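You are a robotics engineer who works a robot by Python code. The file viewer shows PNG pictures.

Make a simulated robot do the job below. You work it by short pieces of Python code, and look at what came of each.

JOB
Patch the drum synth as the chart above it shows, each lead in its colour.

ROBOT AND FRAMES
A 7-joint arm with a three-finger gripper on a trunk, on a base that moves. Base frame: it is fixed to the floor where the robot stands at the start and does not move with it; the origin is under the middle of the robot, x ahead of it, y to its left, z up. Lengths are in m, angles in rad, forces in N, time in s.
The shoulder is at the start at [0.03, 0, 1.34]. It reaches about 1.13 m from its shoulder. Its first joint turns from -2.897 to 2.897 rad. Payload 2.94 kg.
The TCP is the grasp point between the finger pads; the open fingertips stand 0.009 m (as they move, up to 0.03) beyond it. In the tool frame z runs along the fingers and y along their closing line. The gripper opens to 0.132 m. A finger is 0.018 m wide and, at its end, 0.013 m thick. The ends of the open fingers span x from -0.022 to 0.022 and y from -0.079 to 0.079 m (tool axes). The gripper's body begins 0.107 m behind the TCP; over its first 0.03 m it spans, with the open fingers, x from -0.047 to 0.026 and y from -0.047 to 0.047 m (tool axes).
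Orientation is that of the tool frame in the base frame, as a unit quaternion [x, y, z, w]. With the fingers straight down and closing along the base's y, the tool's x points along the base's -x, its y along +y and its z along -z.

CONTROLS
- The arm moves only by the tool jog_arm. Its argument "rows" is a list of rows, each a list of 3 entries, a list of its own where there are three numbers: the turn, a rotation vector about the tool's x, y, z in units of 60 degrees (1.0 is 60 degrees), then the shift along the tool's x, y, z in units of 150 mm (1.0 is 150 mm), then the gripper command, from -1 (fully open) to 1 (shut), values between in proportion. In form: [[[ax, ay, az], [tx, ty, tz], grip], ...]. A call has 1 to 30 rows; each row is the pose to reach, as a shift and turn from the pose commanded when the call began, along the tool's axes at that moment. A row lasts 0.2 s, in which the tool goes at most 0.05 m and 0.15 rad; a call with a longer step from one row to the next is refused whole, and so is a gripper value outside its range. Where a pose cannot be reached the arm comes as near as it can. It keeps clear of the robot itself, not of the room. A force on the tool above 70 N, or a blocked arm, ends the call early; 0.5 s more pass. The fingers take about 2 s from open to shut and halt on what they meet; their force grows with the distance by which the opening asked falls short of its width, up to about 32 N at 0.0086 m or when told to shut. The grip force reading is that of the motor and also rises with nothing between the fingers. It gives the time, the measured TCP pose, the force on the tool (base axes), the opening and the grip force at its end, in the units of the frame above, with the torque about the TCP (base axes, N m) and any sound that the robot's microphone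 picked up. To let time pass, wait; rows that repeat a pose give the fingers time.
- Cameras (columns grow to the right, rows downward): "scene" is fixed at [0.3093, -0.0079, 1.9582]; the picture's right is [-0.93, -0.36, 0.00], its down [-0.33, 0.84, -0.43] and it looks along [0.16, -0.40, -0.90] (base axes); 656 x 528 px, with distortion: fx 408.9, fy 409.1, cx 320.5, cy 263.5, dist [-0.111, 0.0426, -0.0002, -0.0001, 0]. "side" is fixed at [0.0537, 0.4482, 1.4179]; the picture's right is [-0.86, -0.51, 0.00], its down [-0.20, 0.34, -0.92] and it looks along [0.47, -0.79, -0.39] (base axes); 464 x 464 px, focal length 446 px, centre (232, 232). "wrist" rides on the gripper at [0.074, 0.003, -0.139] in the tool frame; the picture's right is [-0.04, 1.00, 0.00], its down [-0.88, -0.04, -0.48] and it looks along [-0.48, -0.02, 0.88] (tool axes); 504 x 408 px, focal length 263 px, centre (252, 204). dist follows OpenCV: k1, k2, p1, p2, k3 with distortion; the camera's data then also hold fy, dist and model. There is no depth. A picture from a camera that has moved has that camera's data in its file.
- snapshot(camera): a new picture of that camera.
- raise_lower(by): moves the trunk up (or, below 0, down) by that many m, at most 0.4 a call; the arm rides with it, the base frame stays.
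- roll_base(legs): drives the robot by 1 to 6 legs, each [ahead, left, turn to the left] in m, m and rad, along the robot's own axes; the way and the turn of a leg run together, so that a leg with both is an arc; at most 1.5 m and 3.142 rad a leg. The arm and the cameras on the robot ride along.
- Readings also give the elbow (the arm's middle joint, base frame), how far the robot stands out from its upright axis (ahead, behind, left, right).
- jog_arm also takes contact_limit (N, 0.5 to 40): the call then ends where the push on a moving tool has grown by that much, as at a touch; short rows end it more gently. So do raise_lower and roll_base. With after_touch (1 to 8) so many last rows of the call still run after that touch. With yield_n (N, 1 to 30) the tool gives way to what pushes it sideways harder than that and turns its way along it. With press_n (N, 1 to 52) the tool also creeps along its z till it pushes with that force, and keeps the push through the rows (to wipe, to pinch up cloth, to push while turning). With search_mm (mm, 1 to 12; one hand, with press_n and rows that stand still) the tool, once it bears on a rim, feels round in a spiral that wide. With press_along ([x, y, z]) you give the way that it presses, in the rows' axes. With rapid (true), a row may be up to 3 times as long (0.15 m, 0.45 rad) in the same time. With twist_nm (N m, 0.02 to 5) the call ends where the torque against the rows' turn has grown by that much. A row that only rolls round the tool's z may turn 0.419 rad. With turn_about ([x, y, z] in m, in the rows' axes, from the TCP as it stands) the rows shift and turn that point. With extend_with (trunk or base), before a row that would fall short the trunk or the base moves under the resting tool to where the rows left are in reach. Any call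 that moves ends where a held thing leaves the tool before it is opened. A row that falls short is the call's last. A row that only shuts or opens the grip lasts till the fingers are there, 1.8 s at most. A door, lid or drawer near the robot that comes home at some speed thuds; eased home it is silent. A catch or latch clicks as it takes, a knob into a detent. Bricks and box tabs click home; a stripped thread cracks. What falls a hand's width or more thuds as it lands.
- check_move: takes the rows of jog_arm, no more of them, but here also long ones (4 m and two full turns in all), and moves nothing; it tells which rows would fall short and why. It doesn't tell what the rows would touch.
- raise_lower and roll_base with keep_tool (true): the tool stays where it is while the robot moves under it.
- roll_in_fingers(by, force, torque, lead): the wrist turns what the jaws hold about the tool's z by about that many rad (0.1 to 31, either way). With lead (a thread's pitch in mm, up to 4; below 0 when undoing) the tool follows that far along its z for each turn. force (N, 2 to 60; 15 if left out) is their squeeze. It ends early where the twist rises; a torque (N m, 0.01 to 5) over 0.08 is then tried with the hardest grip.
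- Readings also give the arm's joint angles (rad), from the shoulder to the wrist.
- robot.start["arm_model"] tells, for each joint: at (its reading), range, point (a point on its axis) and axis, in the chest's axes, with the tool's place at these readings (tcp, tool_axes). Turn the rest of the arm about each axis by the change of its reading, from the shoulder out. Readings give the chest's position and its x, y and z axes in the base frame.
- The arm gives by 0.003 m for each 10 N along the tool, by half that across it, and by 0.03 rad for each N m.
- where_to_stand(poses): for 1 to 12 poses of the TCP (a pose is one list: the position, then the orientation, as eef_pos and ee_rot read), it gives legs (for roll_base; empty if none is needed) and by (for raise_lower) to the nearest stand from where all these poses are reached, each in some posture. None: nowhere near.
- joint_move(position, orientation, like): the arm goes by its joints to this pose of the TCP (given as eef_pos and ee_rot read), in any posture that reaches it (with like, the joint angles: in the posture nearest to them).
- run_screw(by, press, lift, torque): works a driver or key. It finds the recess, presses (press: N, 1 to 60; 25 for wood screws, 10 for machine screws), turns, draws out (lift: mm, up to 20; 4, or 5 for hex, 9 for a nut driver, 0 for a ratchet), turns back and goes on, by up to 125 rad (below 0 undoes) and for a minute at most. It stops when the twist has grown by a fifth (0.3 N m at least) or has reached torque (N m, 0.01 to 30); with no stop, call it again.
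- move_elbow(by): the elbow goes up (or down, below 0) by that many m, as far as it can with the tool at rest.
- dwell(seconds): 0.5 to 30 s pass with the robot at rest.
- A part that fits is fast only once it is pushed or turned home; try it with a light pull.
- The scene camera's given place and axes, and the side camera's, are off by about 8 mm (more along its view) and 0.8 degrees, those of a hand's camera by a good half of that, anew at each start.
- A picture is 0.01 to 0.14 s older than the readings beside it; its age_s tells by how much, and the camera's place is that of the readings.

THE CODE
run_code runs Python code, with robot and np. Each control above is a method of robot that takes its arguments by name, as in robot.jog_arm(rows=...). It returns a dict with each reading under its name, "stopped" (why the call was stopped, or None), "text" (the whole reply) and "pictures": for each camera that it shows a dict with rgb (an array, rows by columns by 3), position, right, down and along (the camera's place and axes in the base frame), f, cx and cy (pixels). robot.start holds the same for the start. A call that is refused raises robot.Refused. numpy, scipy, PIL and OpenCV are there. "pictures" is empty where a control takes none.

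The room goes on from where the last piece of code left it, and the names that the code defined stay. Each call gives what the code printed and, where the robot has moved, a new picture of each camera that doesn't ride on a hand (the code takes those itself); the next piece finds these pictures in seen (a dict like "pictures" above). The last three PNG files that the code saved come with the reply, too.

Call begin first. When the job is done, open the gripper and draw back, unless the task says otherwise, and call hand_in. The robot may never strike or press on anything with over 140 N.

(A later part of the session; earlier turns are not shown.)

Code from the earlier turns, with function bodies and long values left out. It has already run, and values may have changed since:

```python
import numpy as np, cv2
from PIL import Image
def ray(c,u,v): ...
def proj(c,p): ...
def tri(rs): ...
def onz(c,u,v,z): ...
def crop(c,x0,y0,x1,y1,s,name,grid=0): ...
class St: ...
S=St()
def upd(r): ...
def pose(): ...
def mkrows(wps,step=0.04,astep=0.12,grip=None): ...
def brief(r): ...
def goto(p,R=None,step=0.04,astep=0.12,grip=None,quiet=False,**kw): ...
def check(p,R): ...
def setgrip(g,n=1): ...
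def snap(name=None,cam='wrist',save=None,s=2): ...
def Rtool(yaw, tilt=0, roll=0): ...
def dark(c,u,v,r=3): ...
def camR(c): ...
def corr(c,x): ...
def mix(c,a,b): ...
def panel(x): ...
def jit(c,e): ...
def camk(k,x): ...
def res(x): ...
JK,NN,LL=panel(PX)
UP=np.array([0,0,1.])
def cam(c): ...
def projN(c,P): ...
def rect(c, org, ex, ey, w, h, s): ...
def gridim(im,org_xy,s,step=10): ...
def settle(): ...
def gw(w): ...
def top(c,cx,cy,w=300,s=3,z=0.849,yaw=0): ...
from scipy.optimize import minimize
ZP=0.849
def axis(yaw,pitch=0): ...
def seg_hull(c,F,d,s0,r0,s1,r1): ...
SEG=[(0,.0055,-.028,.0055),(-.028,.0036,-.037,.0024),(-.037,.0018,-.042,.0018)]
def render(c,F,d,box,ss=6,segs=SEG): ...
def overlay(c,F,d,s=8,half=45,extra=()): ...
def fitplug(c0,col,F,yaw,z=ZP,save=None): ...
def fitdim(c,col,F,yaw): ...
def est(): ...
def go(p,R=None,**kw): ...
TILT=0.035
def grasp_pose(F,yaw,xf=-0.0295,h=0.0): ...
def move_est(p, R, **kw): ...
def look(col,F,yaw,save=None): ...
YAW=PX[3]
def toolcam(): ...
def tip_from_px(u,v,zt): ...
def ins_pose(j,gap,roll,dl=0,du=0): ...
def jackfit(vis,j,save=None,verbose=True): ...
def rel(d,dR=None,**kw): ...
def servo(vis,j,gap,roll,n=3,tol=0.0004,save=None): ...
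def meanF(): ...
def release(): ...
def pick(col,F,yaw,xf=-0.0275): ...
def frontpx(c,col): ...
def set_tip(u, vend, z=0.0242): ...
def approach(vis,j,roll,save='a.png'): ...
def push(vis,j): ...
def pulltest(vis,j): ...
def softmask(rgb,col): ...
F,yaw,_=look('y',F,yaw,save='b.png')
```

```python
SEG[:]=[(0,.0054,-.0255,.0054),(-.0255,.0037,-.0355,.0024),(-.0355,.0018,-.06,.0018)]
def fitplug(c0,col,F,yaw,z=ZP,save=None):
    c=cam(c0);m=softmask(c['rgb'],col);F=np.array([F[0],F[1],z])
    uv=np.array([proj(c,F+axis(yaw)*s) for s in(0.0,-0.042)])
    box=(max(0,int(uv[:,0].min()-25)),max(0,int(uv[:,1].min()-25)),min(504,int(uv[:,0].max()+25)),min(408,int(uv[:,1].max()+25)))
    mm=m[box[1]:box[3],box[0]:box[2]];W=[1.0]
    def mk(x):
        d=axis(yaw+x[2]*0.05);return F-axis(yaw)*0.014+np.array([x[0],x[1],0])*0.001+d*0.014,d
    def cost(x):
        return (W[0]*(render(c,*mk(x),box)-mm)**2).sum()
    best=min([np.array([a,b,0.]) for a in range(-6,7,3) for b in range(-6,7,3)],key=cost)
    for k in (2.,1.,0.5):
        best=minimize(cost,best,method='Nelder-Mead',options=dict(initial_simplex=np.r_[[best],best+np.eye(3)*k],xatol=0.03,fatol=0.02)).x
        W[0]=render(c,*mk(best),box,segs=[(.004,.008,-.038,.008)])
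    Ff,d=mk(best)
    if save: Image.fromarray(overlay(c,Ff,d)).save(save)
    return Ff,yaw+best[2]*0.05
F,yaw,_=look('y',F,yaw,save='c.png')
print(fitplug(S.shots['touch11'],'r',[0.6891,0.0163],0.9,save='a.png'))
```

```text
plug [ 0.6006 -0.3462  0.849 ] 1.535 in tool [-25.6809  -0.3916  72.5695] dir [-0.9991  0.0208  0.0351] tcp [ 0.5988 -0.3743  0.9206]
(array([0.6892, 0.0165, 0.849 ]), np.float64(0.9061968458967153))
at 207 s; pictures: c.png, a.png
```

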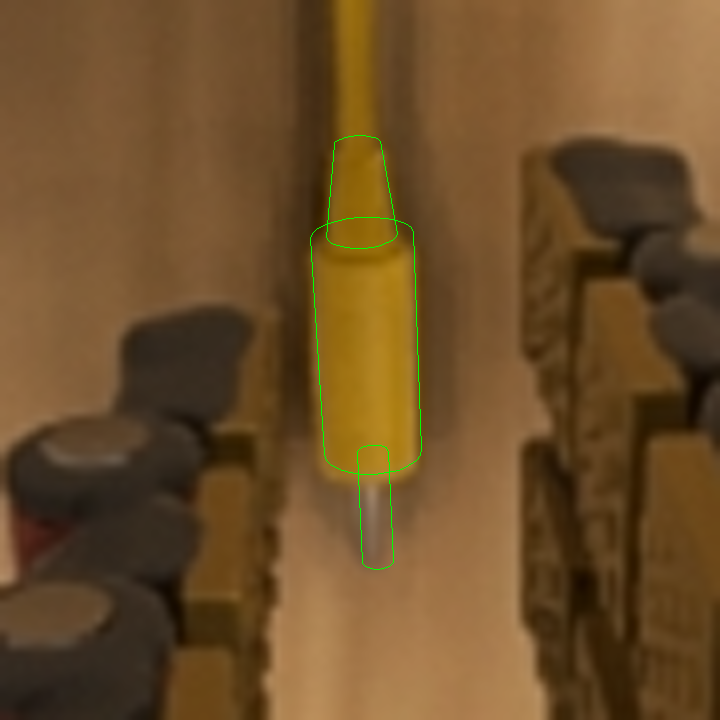

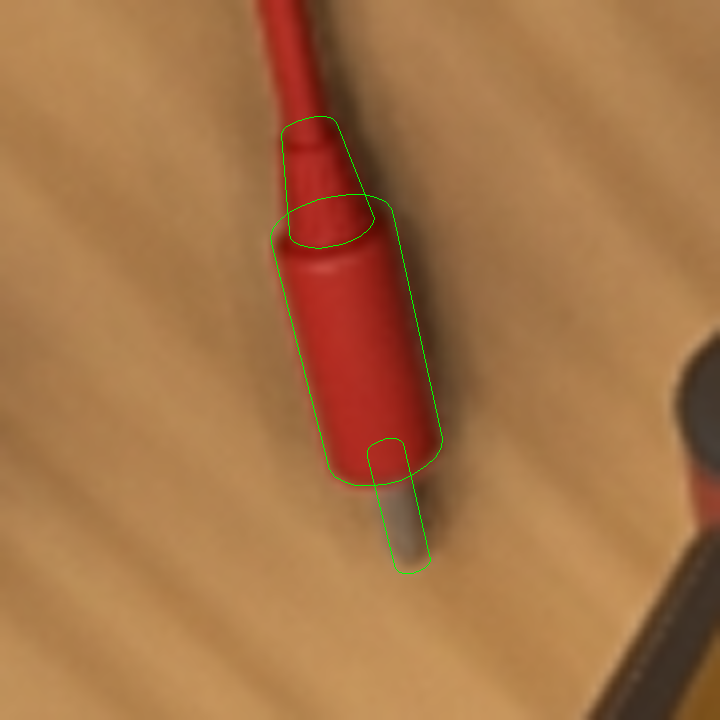

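```python
pick('y',F,1.52,xf=-0.0265)
c=snap('h3',save='a.png');crop(c,225,170,315,280,8,'c.png');print(frontpx(c,'y'))
```

```text
plug [ 0.6004 -0.3463  0.849 ] 1.534 in tool [-26.7787   0.4687  42.776 ] dir [-0.9994  0.0111  0.0348] tcp [ 0.5994 -0.3745  0.8908]
plug [ 0.601  -0.3461  0.849 ] 1.531 in tool [-27.1951  -0.6399  27.0044] dir [-0.9994 -0.0003  0.0351] tcp [ 0.5992 -0.3742  0.875 ]
t 211.3 pos [ 0.599  -0.3734  0.8699] F [0.1, -0.6, 0.6] T [-0.01, 0.02, -0.01] w 0.0207 ff 0.4 stop stopped in row 4: the force on the tool changed by as much as was asked; the commanded pose now lies on the row's line, as far along as the tool got
   > joints allow a turn about the tool's z of: [5.061, -0.698]
   > stopped in row 4: the force on the tool changed by as much as was asked; the commanded pose now lies on the row's line, as far along as the tool got
plug [ 0.6009 -0.3466  0.849 ] 1.524 in tool [-26.4863  -0.683   21.807 ] dir [-0.9994 -0.0059  0.0344] tcp [ 0.5991 -0.3738  0.8699]
t 212.7 pos [ 0.5993 -0.3729  0.8698] F [-0.1, -0.4, 0.0] T [-0.02, 0.03, -0.01] w 0.0109 ff 30.7 stop None
   > mean force: [0.32, -0.34, -0.03]
   > joints allow a turn about the tool's z of: [5.061, -0.698]
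t 213.2 pos [ 0.5993 -0.373   0.8698] F [-0.3, 0.7, 0.0] T [0.03, 0.04, -0.02] w 0.0109 ff 31.5 stop None
   > mean force: [0.1, -0.18, 0.08]
   > joints allow a turn about the tool's z of: [5.061, -0.698]
t 214.9 pos [ 0.5987 -0.3718  0.9   ] F [0.2, -0.2, -0.2] T [0.02, 0.02, -0.01] w 0.0109 ff 31.3 stop None
   > mean force: [0.44, 0.32, -0.29]
(np.float64(268.16732514002507), np.float64(222.3432436287403))
at 215 s; pictures: scene, side, b.png, a.png, c.png
```

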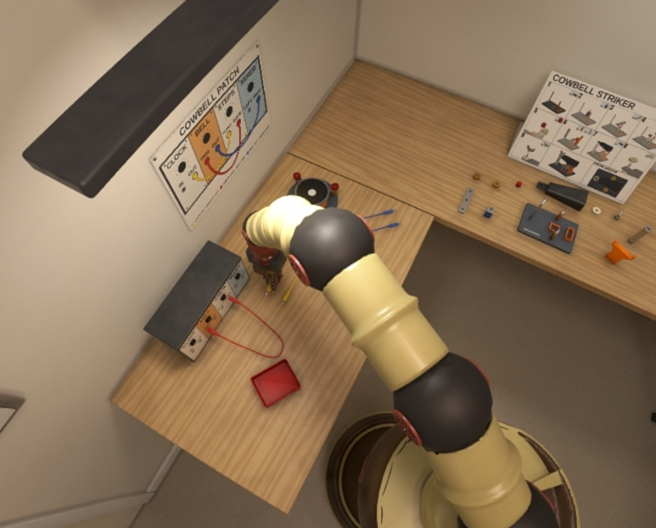

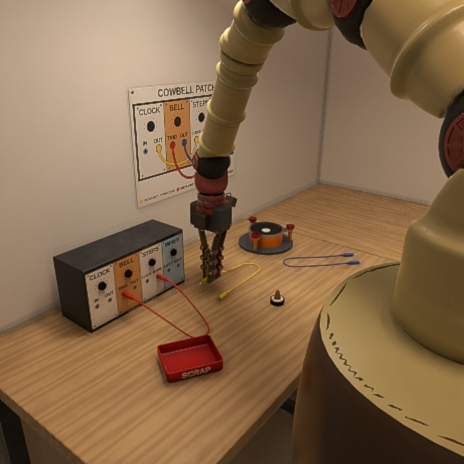

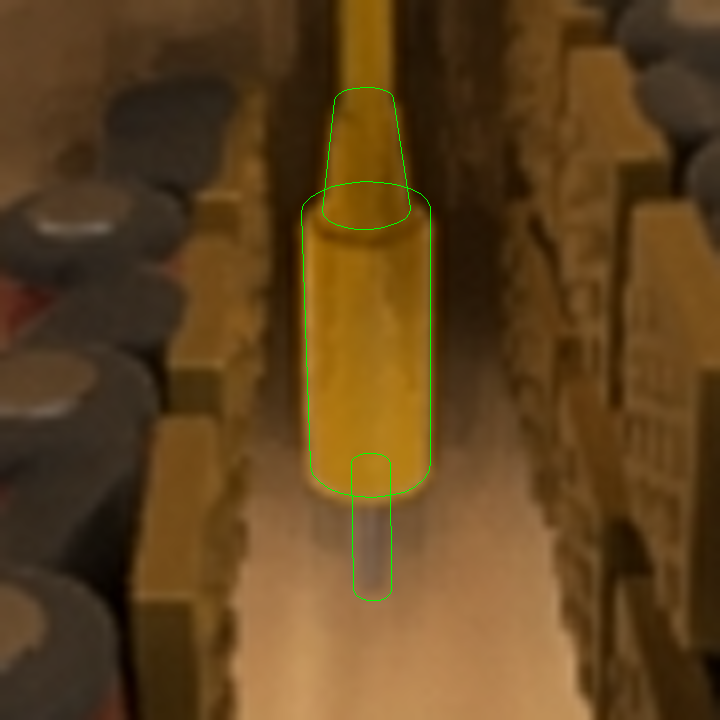

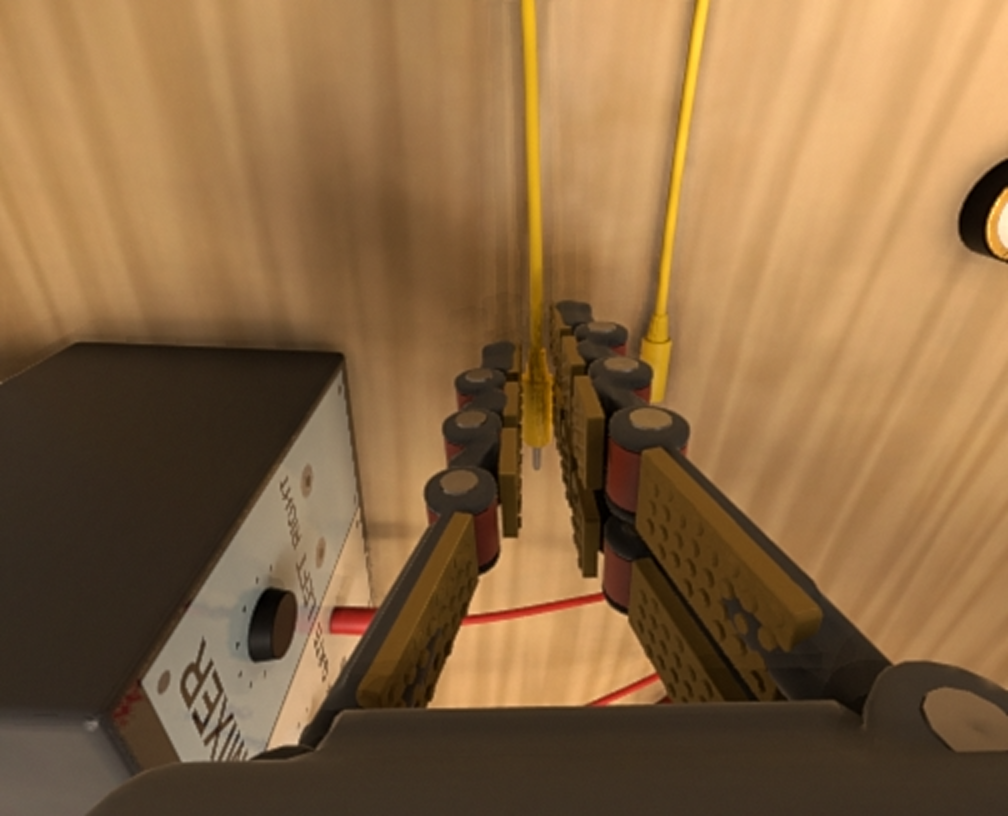

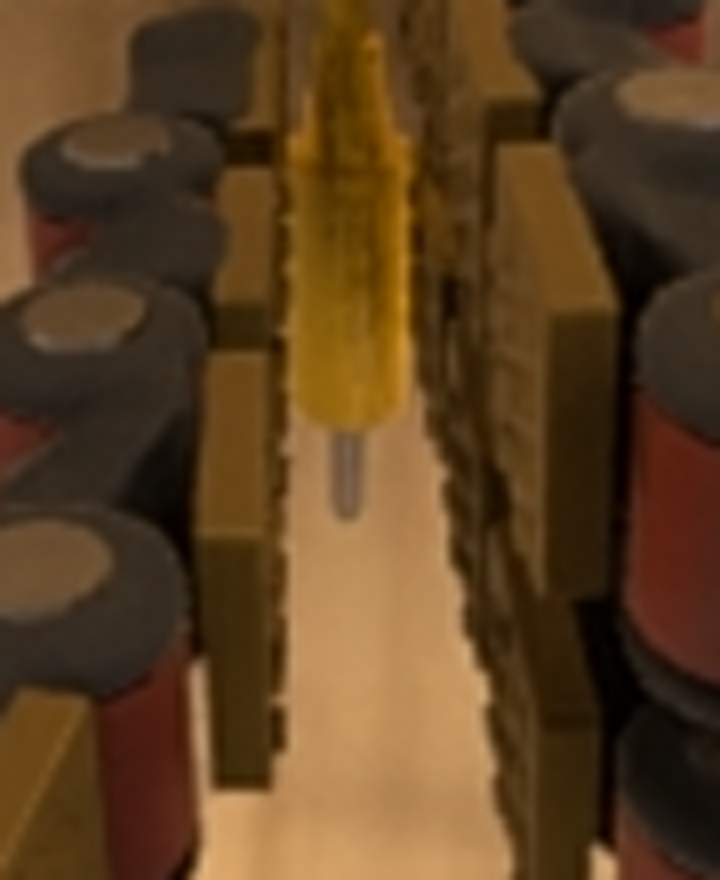

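```python
set_tip(267.9,234.75)
go([0.60,-0.335,0.94],Rtool(1.1,TILT),step=0.015,astep=0.08)
go([0.615,-0.24,0.945],Rtool(YAW,TILT),step=0.015,astep=0.08)
move_est(*ins_pose(5,0.02,0.0),step=0.01,astep=0.08,contact_limit=5);brief(S.last);print(S.last['joint angles'])
jackfit([1,2,5,8],5,save='a.png')
```

```text
tip [-42.2798   0.6665  24.2   ]
t 223.3 pos [ 0.6293 -0.2357  0.9223] F [0.8, -0.6, -1.0] T [-0.02, 0.03, 0.01] w 0.0109 ff 31.9 stop None
   > mean force: [0.38, -0.43, 0.12]
[0.382, 0.836, 0.353, 1.445, 0.024, 0.461, -0.279]
gap,left,up mm [19.6647  1.0774  1.6172] dir l,u [0.0006 0.0057] cost 0.6 corr [-0.6149 -0.3171 -0.1842]
at 223 s; pictures: scene, side, a.png
```

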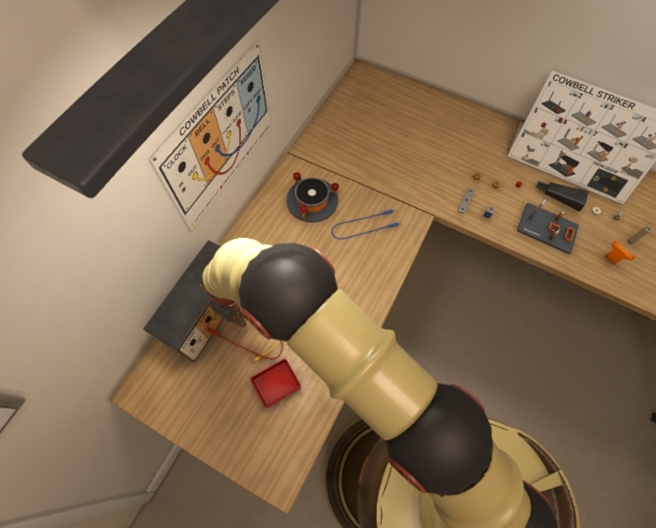

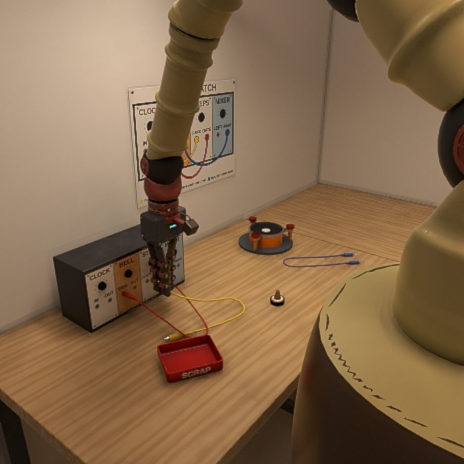

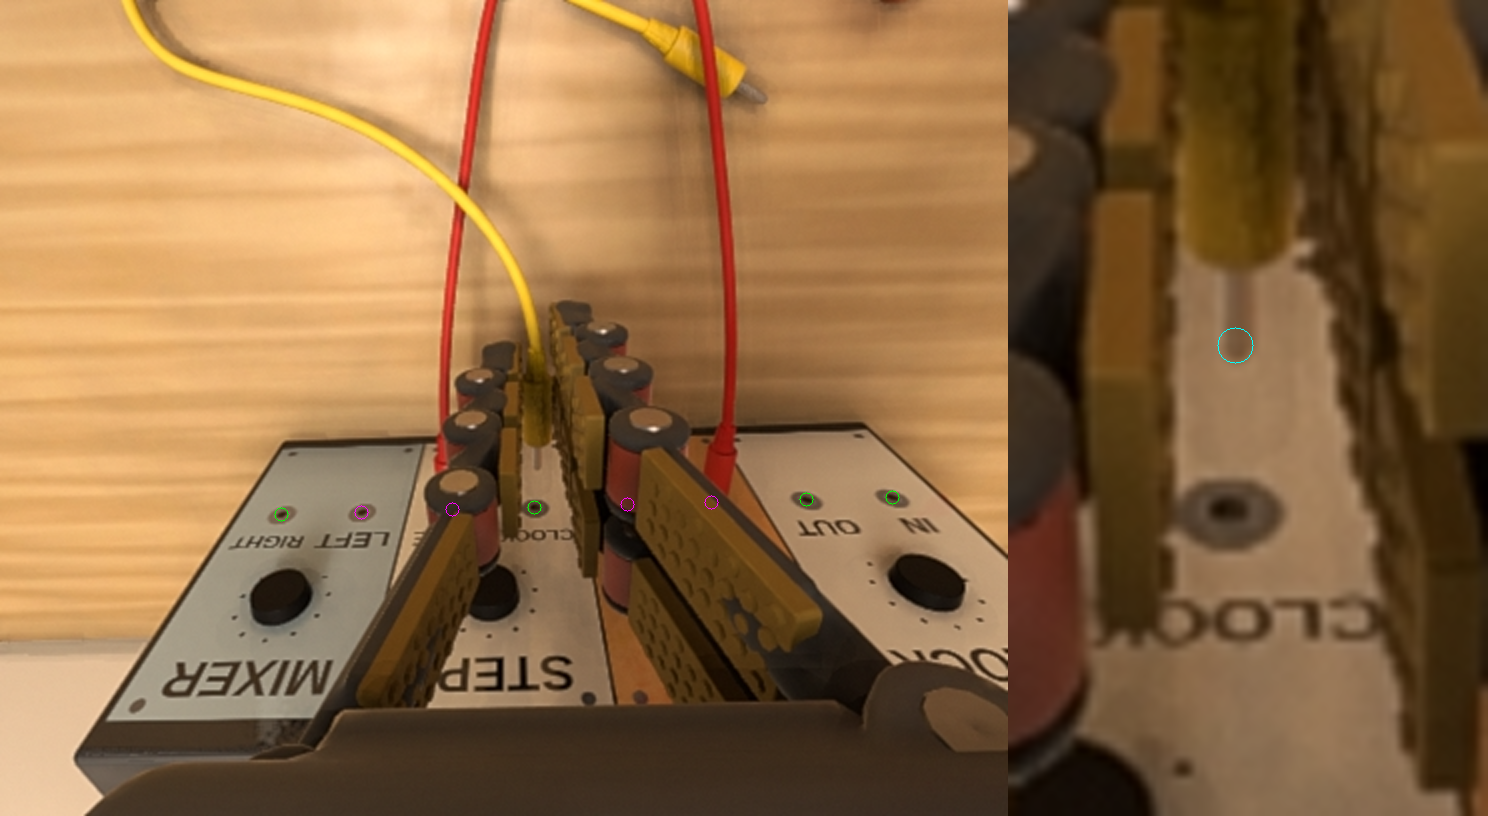

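```python
set_tip(268.3,234.75)
o=approach([1,2,5,7,8],5,0.0)
```

```text
tip [-42.2913   0.9675  24.2   ]
gap,left,up mm [19.7124  1.3098  1.6372] dir l,u [0.0007 0.0057] cost 0.7 corr [-0.6824 -0.3835 -0.1647]
gap,left,up mm [ 5.7052 -1.1312 -0.3769] dir l,u [0.0035 0.0056] cost 0.7 corr [ 0.2994  0.0198 -0.0594]
gap,left,up mm [ 4.6304  0.2048 -0.3529] dir l,u [0.004  0.0061] cost 1.7 corr [-0.9365 -0.1978  0.2485]
t 232.8 pos [ 0.6493 -0.2407  0.9216] F [-0.8, 0.4, 0.2] T [0.01, -0.01, 0.01] w 0.0109 ff 32.0 stop stopped in row 9: the force on the tool changed by as much as was asked; the commanded pose now lies on the row's line, as far along as the tool got
   > joints allow a turn about the tool's z of: [3.142, -2.618]
   > stopped in row 9: the force on the tool changed by as much as was asked; the commanded pose now lies on the row's line, as far along as the tool got
F [-0.0111 -0.072   0.48  ]
gap,left,up mm [-0.5683 -0.045   0.1683] dir l,u [0.0013 0.0063] cost 0.2 corr [-0.7103  0.445   0.1152]
at 234 s; pictures: scene, side, b.png, a.png
```

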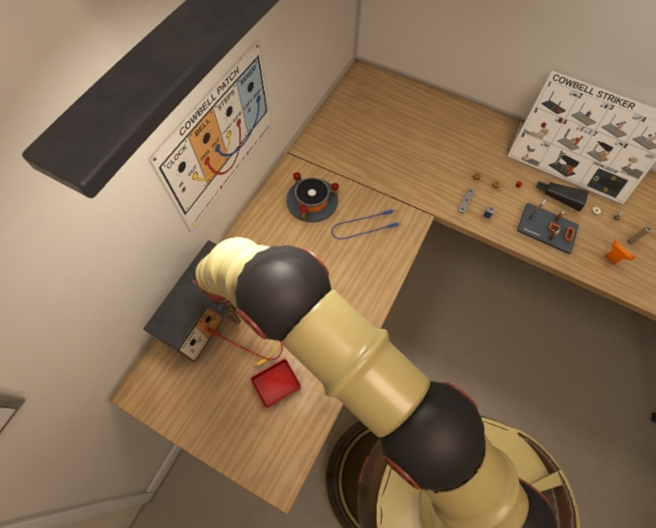

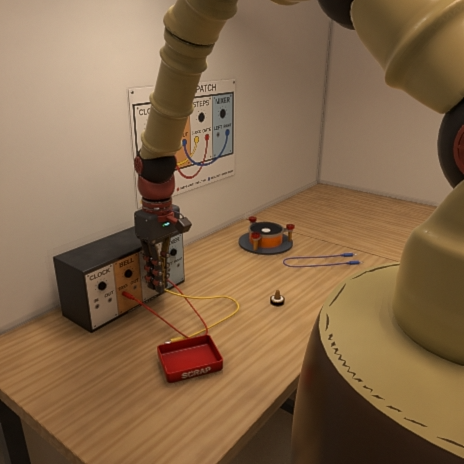

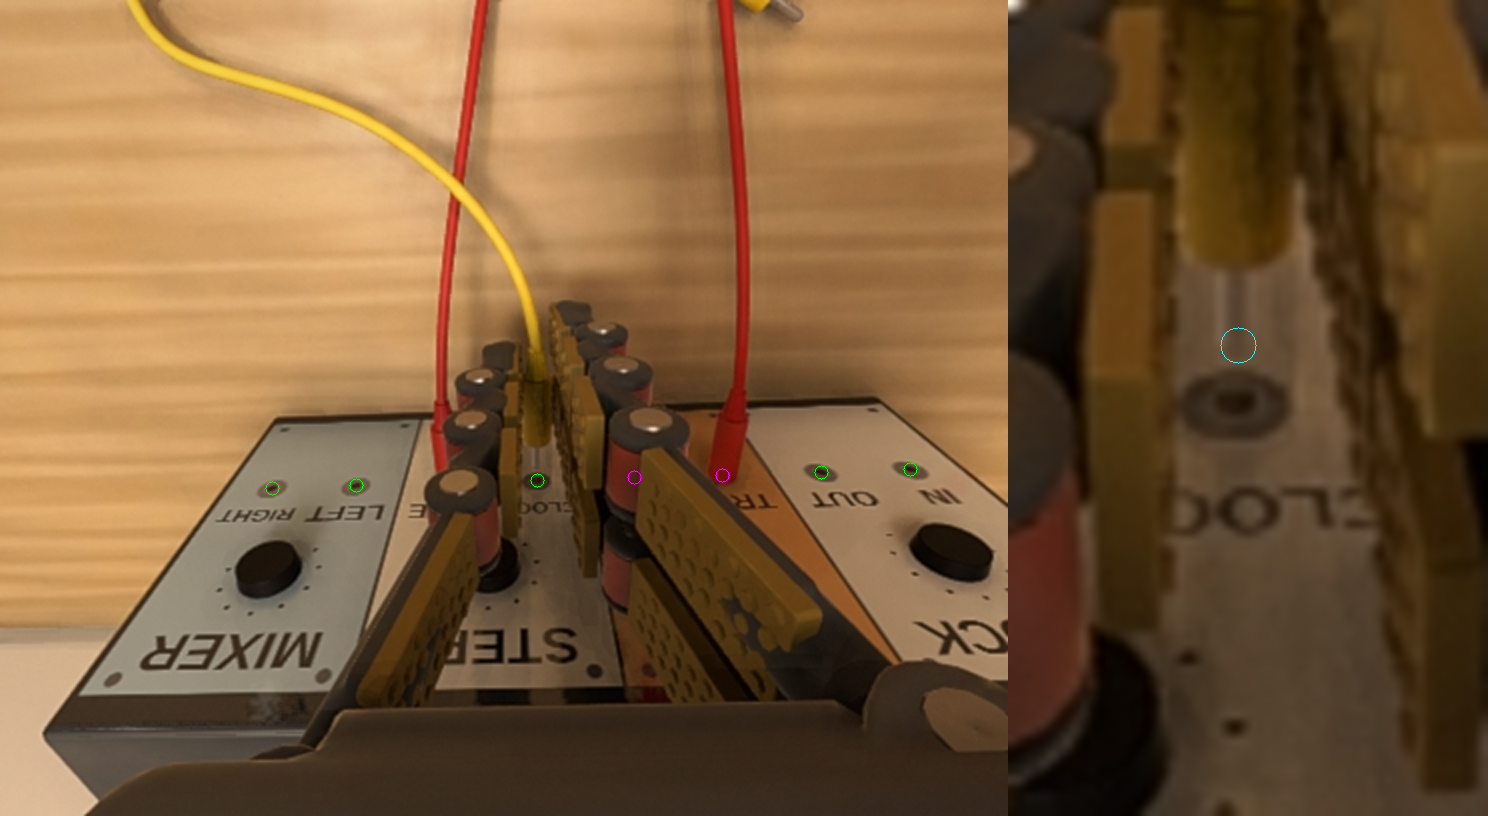

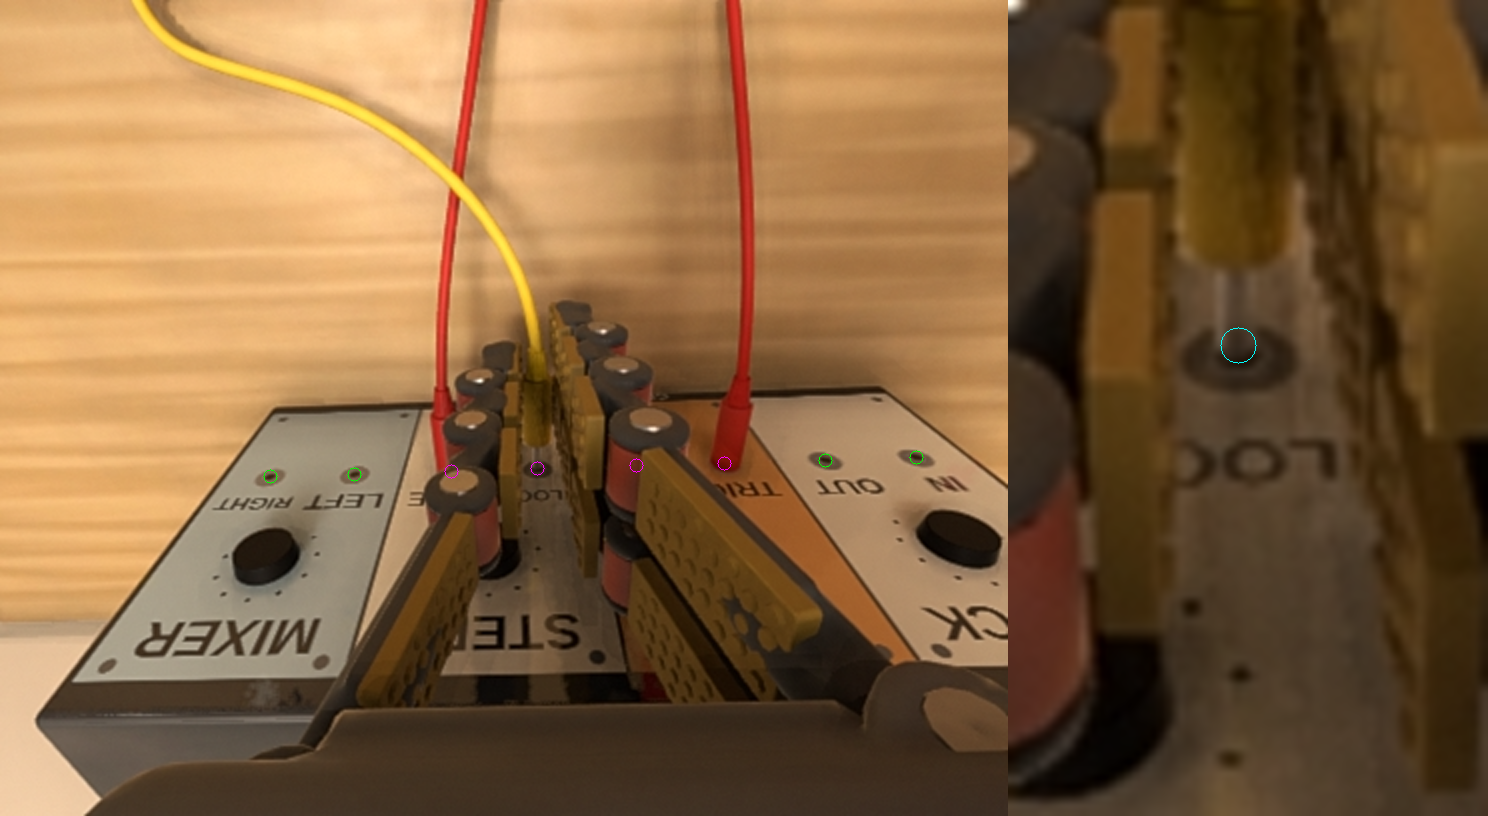

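```python
rel(UP*0.0005,step=0.001)
ok=push([1,2,7,8],5);print(ok)
```

```text
F [-2.606  -2.3545  1.72  ] gap,l,u [-3.318   0.4636  0.5169] snap False
F [-4.4048  1.521   1.75  ] gap,l,u [-4.2752  0.2855  0.4178] snap False
F [-5.5131 -1.4409  1.05  ] gap,l,u [-7.4765  0.2905  0.489 ] snap False
F [-9.2015 -1.7648  0.88  ] gap,l,u [-8.4558  0.3401  0.5645] snap False
F [-12.4044  -0.3443   2.24  ] gap,l,u [-9.541   0.1577 -0.2402] snap False
F [-8.3637  1.1831  0.04  ] gap,l,u [-13.4091   0.167   -0.0752] snap True
True
at 251 s; pictures: scene, side, a.png
```

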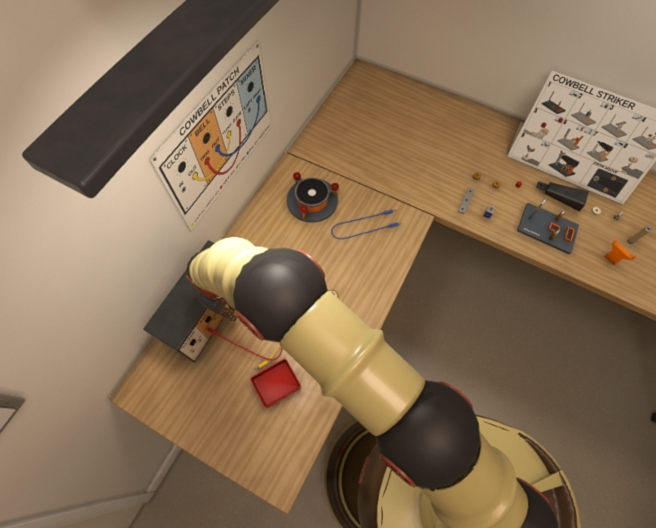

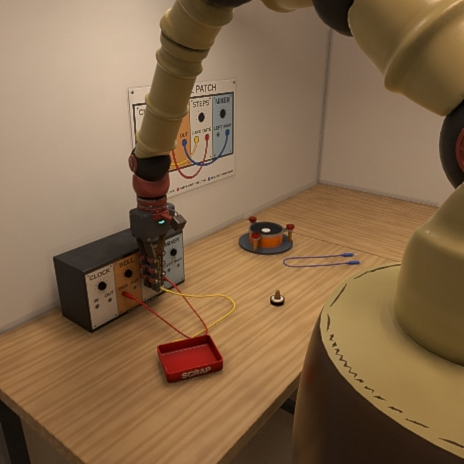

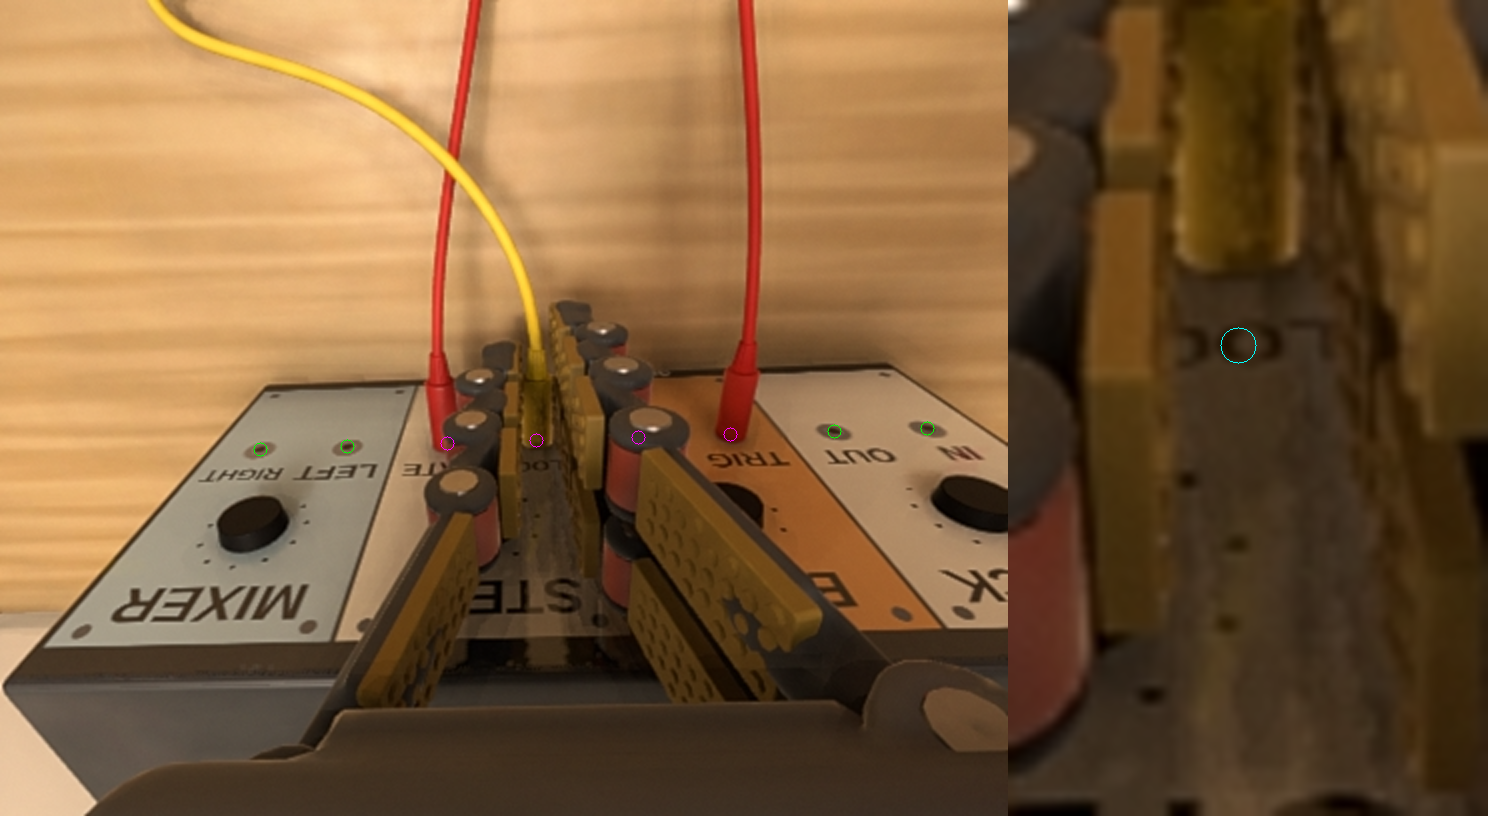

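```python
g=pulltest([1,2,7,8],5)
release()
go([0.57,-0.23,0.99],Rtool(0.3,TILT),grip=gw(0.09))
go([0.53,-0.20,0.97],Rtool(1.2,TILT))
c=snap('y2',save='a.png')
Image.fromarray(top(c,0.55,-0.22,w=330,s=3,z=0.849)).save('b.png')
```

```text
pull F [-2.5646  0.7551 -3.78  ] gap -13.4
pull F [-3.0531 -0.647  -3.1   ] gap -13.46
pull F [-2.4109  0.8955 -1.82  ] gap -13.42
pull F [-1.1652  2.8466 -2.42  ] gap -13.47
pull F [ 1.7872 -1.0648 -0.83  ] gap -13.44
t 263.0 pos [ 0.6601 -0.2404  0.921 ] F [0.0, 0.2, 0.0] T [-0.02, -0.01, 0.0] w 0.0185 ff 0.0 stop None
   > mean force: [0.52, -0.46, -0.48]
   > joints allow a turn about the tool's z of: [3.142, -2.618]
at 272 s; pictures: scene, side, a.png, b.png
```

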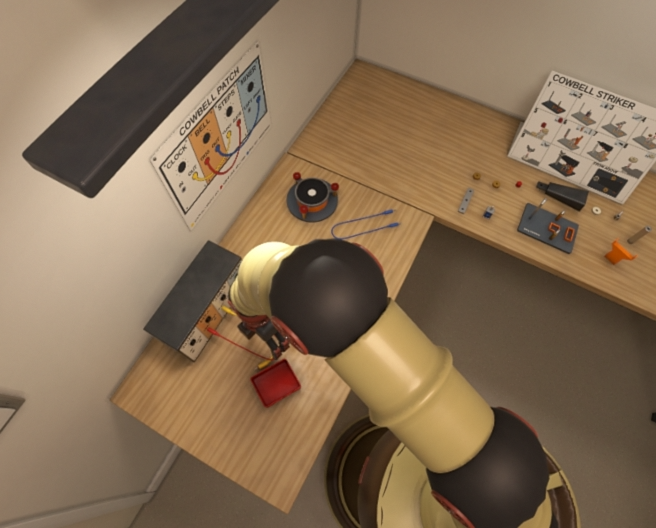

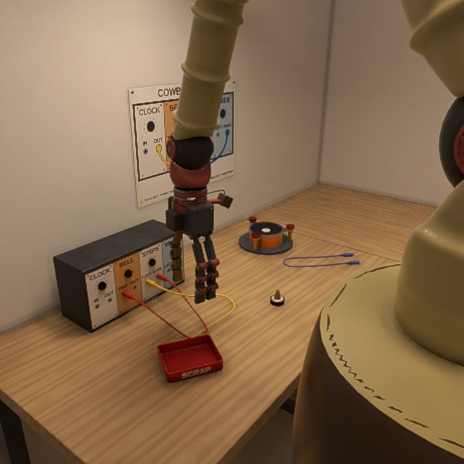

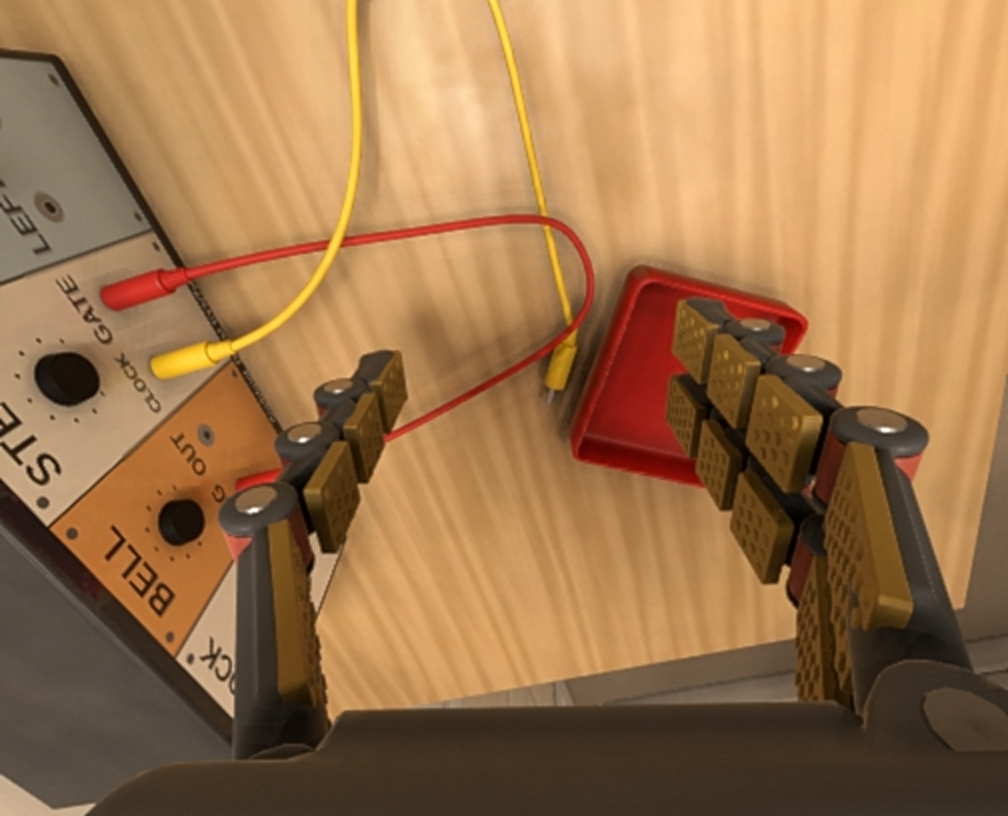

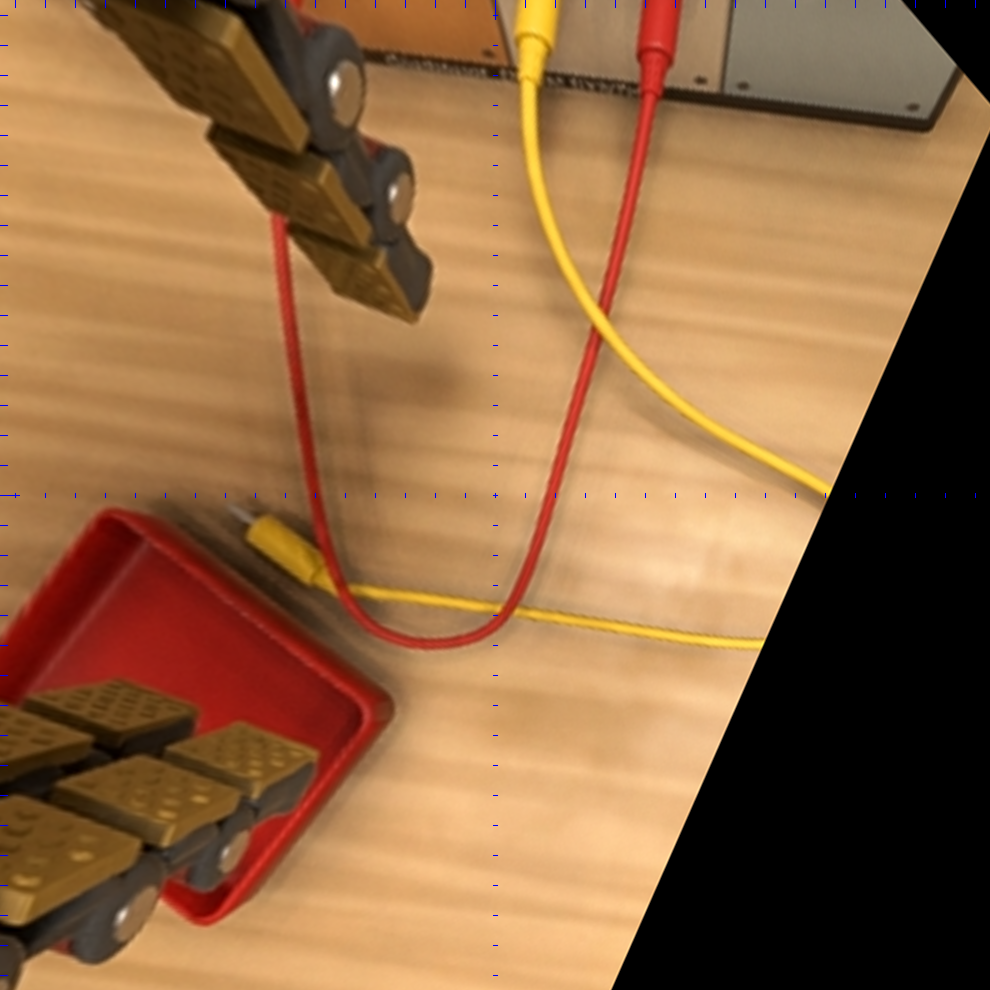

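```python
go([0.504,-0.277,0.94],Rtool(1.48),grip=gw(0.022))
go([0.504,-0.277,0.90],Rtool(1.48))
c=snap('y3',save='a.png')
Image.fromarray(top(c,0.504,-0.29,w=220,s=4,z=0.845)).save('b.png')
print(est()[0])
for k in ['o1','v2']:
    Image.fromarray(top(S.shots[k],0.45,-0.40,w=200,s=3,z=0.85)).save('c.png');break
```

```text
[ 0.5036 -0.2783  0.903 ]
at 276 s; pictures: scene, side, a.png, b.png, c.png
```

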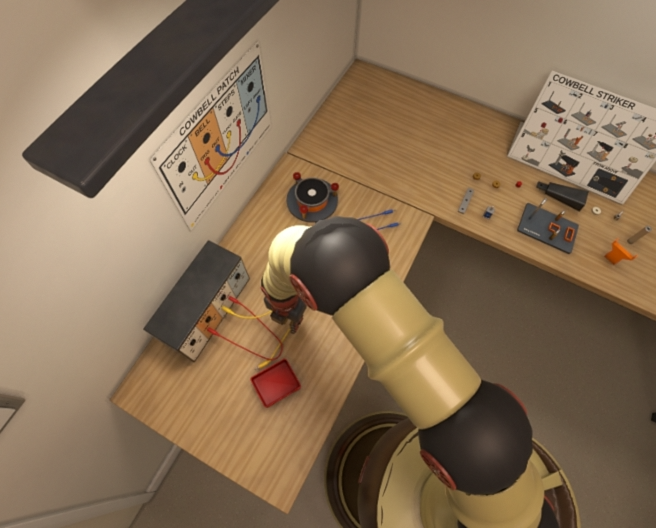

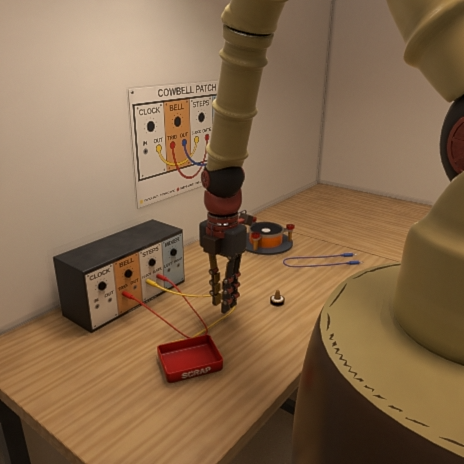

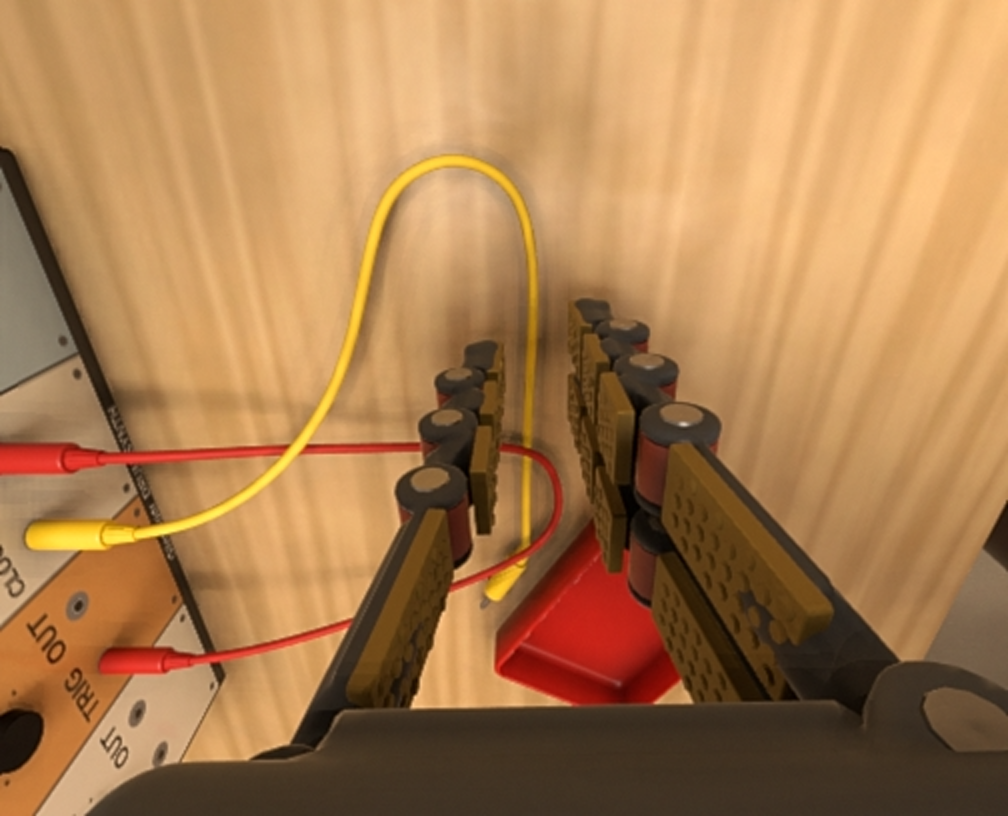

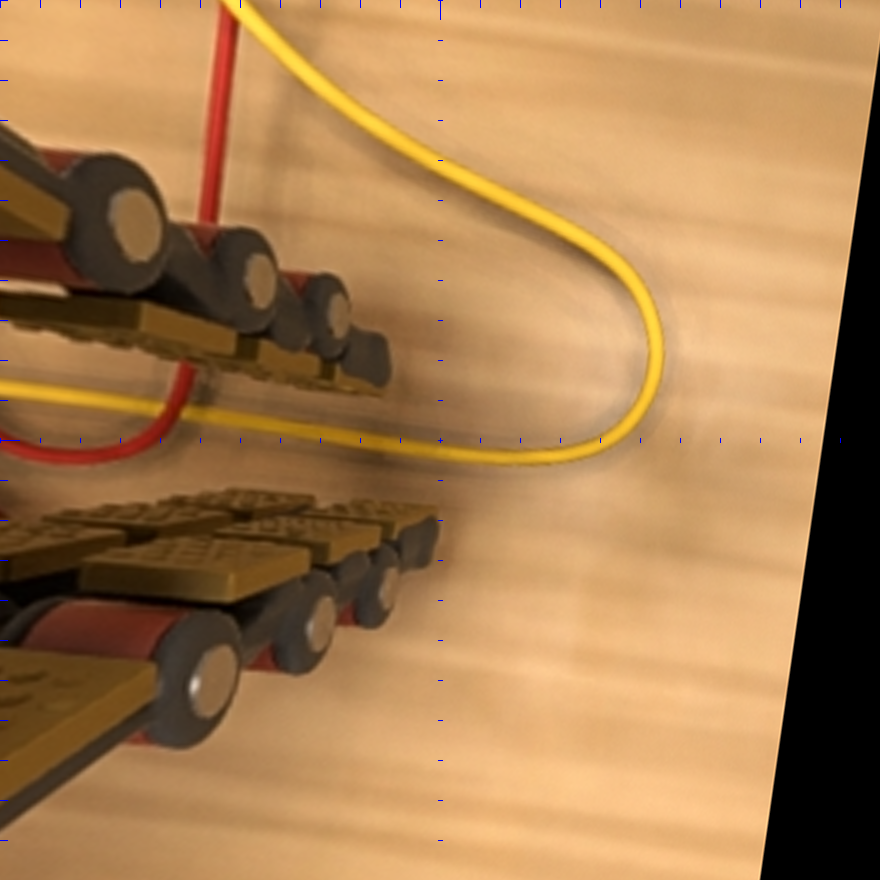

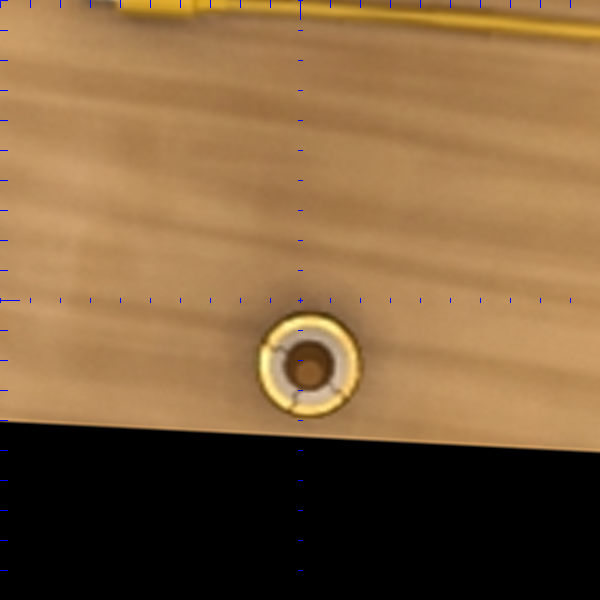

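```python
move_est([0.5005,-0.302,0.882],Rtool(1.50),step=0.01)
move_est([0.5005,-0.302,0.864],Rtool(1.50),step=0.002,contact_limit=4)
setgrip(1);setgrip(1)
rel([0,0,0.003])
go([0.503,-0.285,0.873],Rtool(1.22),step=0.004,astep=0.04,contact_limit=3)
c=snap(save='a.png')
go([0.502,-0.262,0.873],Rtool(1.08),step=0.004,astep=0.04,contact_limit=3);brief(S.last)
c=snap(save='b.png')
Image.fromarray(top(c,0.55,-0.18,w=260,s=3.5,z=0.849)).save('c.png')
```

```text
t 279.6 pos [ 0.4991 -0.3034  0.8695] F [-0.3, -0.2, 0.0] T [-0.02, 0.02, -0.02] w 0.0217 ff 0.0 stop stopped in row 8: the force on the tool changed by as much as was asked; the commanded pose now lies on the row's line, as far along as the tool got
   > joints allow a turn about the tool's z of: [5.061, -0.873]
   > stopped in row 8: the force on the tool changed by as much as was asked; the commanded pose now lies on the row's line, as far along as the tool got
t 281.1 pos [ 0.4993 -0.302   0.8698] F [0.2, -0.1, 2.8] T [0.04, -0.01, -0.01] w 0.0001 ff 26.4 stop None
   > mean force: [0.01, -0.08, 0.5]
   > joints allow a turn about the tool's z of: [5.061, -0.873]
t 281.5 pos [ 0.4993 -0.3021  0.8698] F [0.4, 0.4, 1.8] T [0.04, -0.02, 0.0] w 0.0001 ff 26.2 stop None
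   > mean force: [0.32, 0.74, 1.71]
   > joints allow a turn about the tool's z of: [5.061, -0.873]
t 287.3 pos [ 0.501  -0.2614  0.8706] F [-0.3, 0.3, -0.8] T [0.0, 0.0, -0.01] w 0.0001 ff 26.4 stop None
   > mean force: [-0.2, 0.07, 0.0]
at 287 s; pictures: scene, side, a.png, b.png, c.png
```

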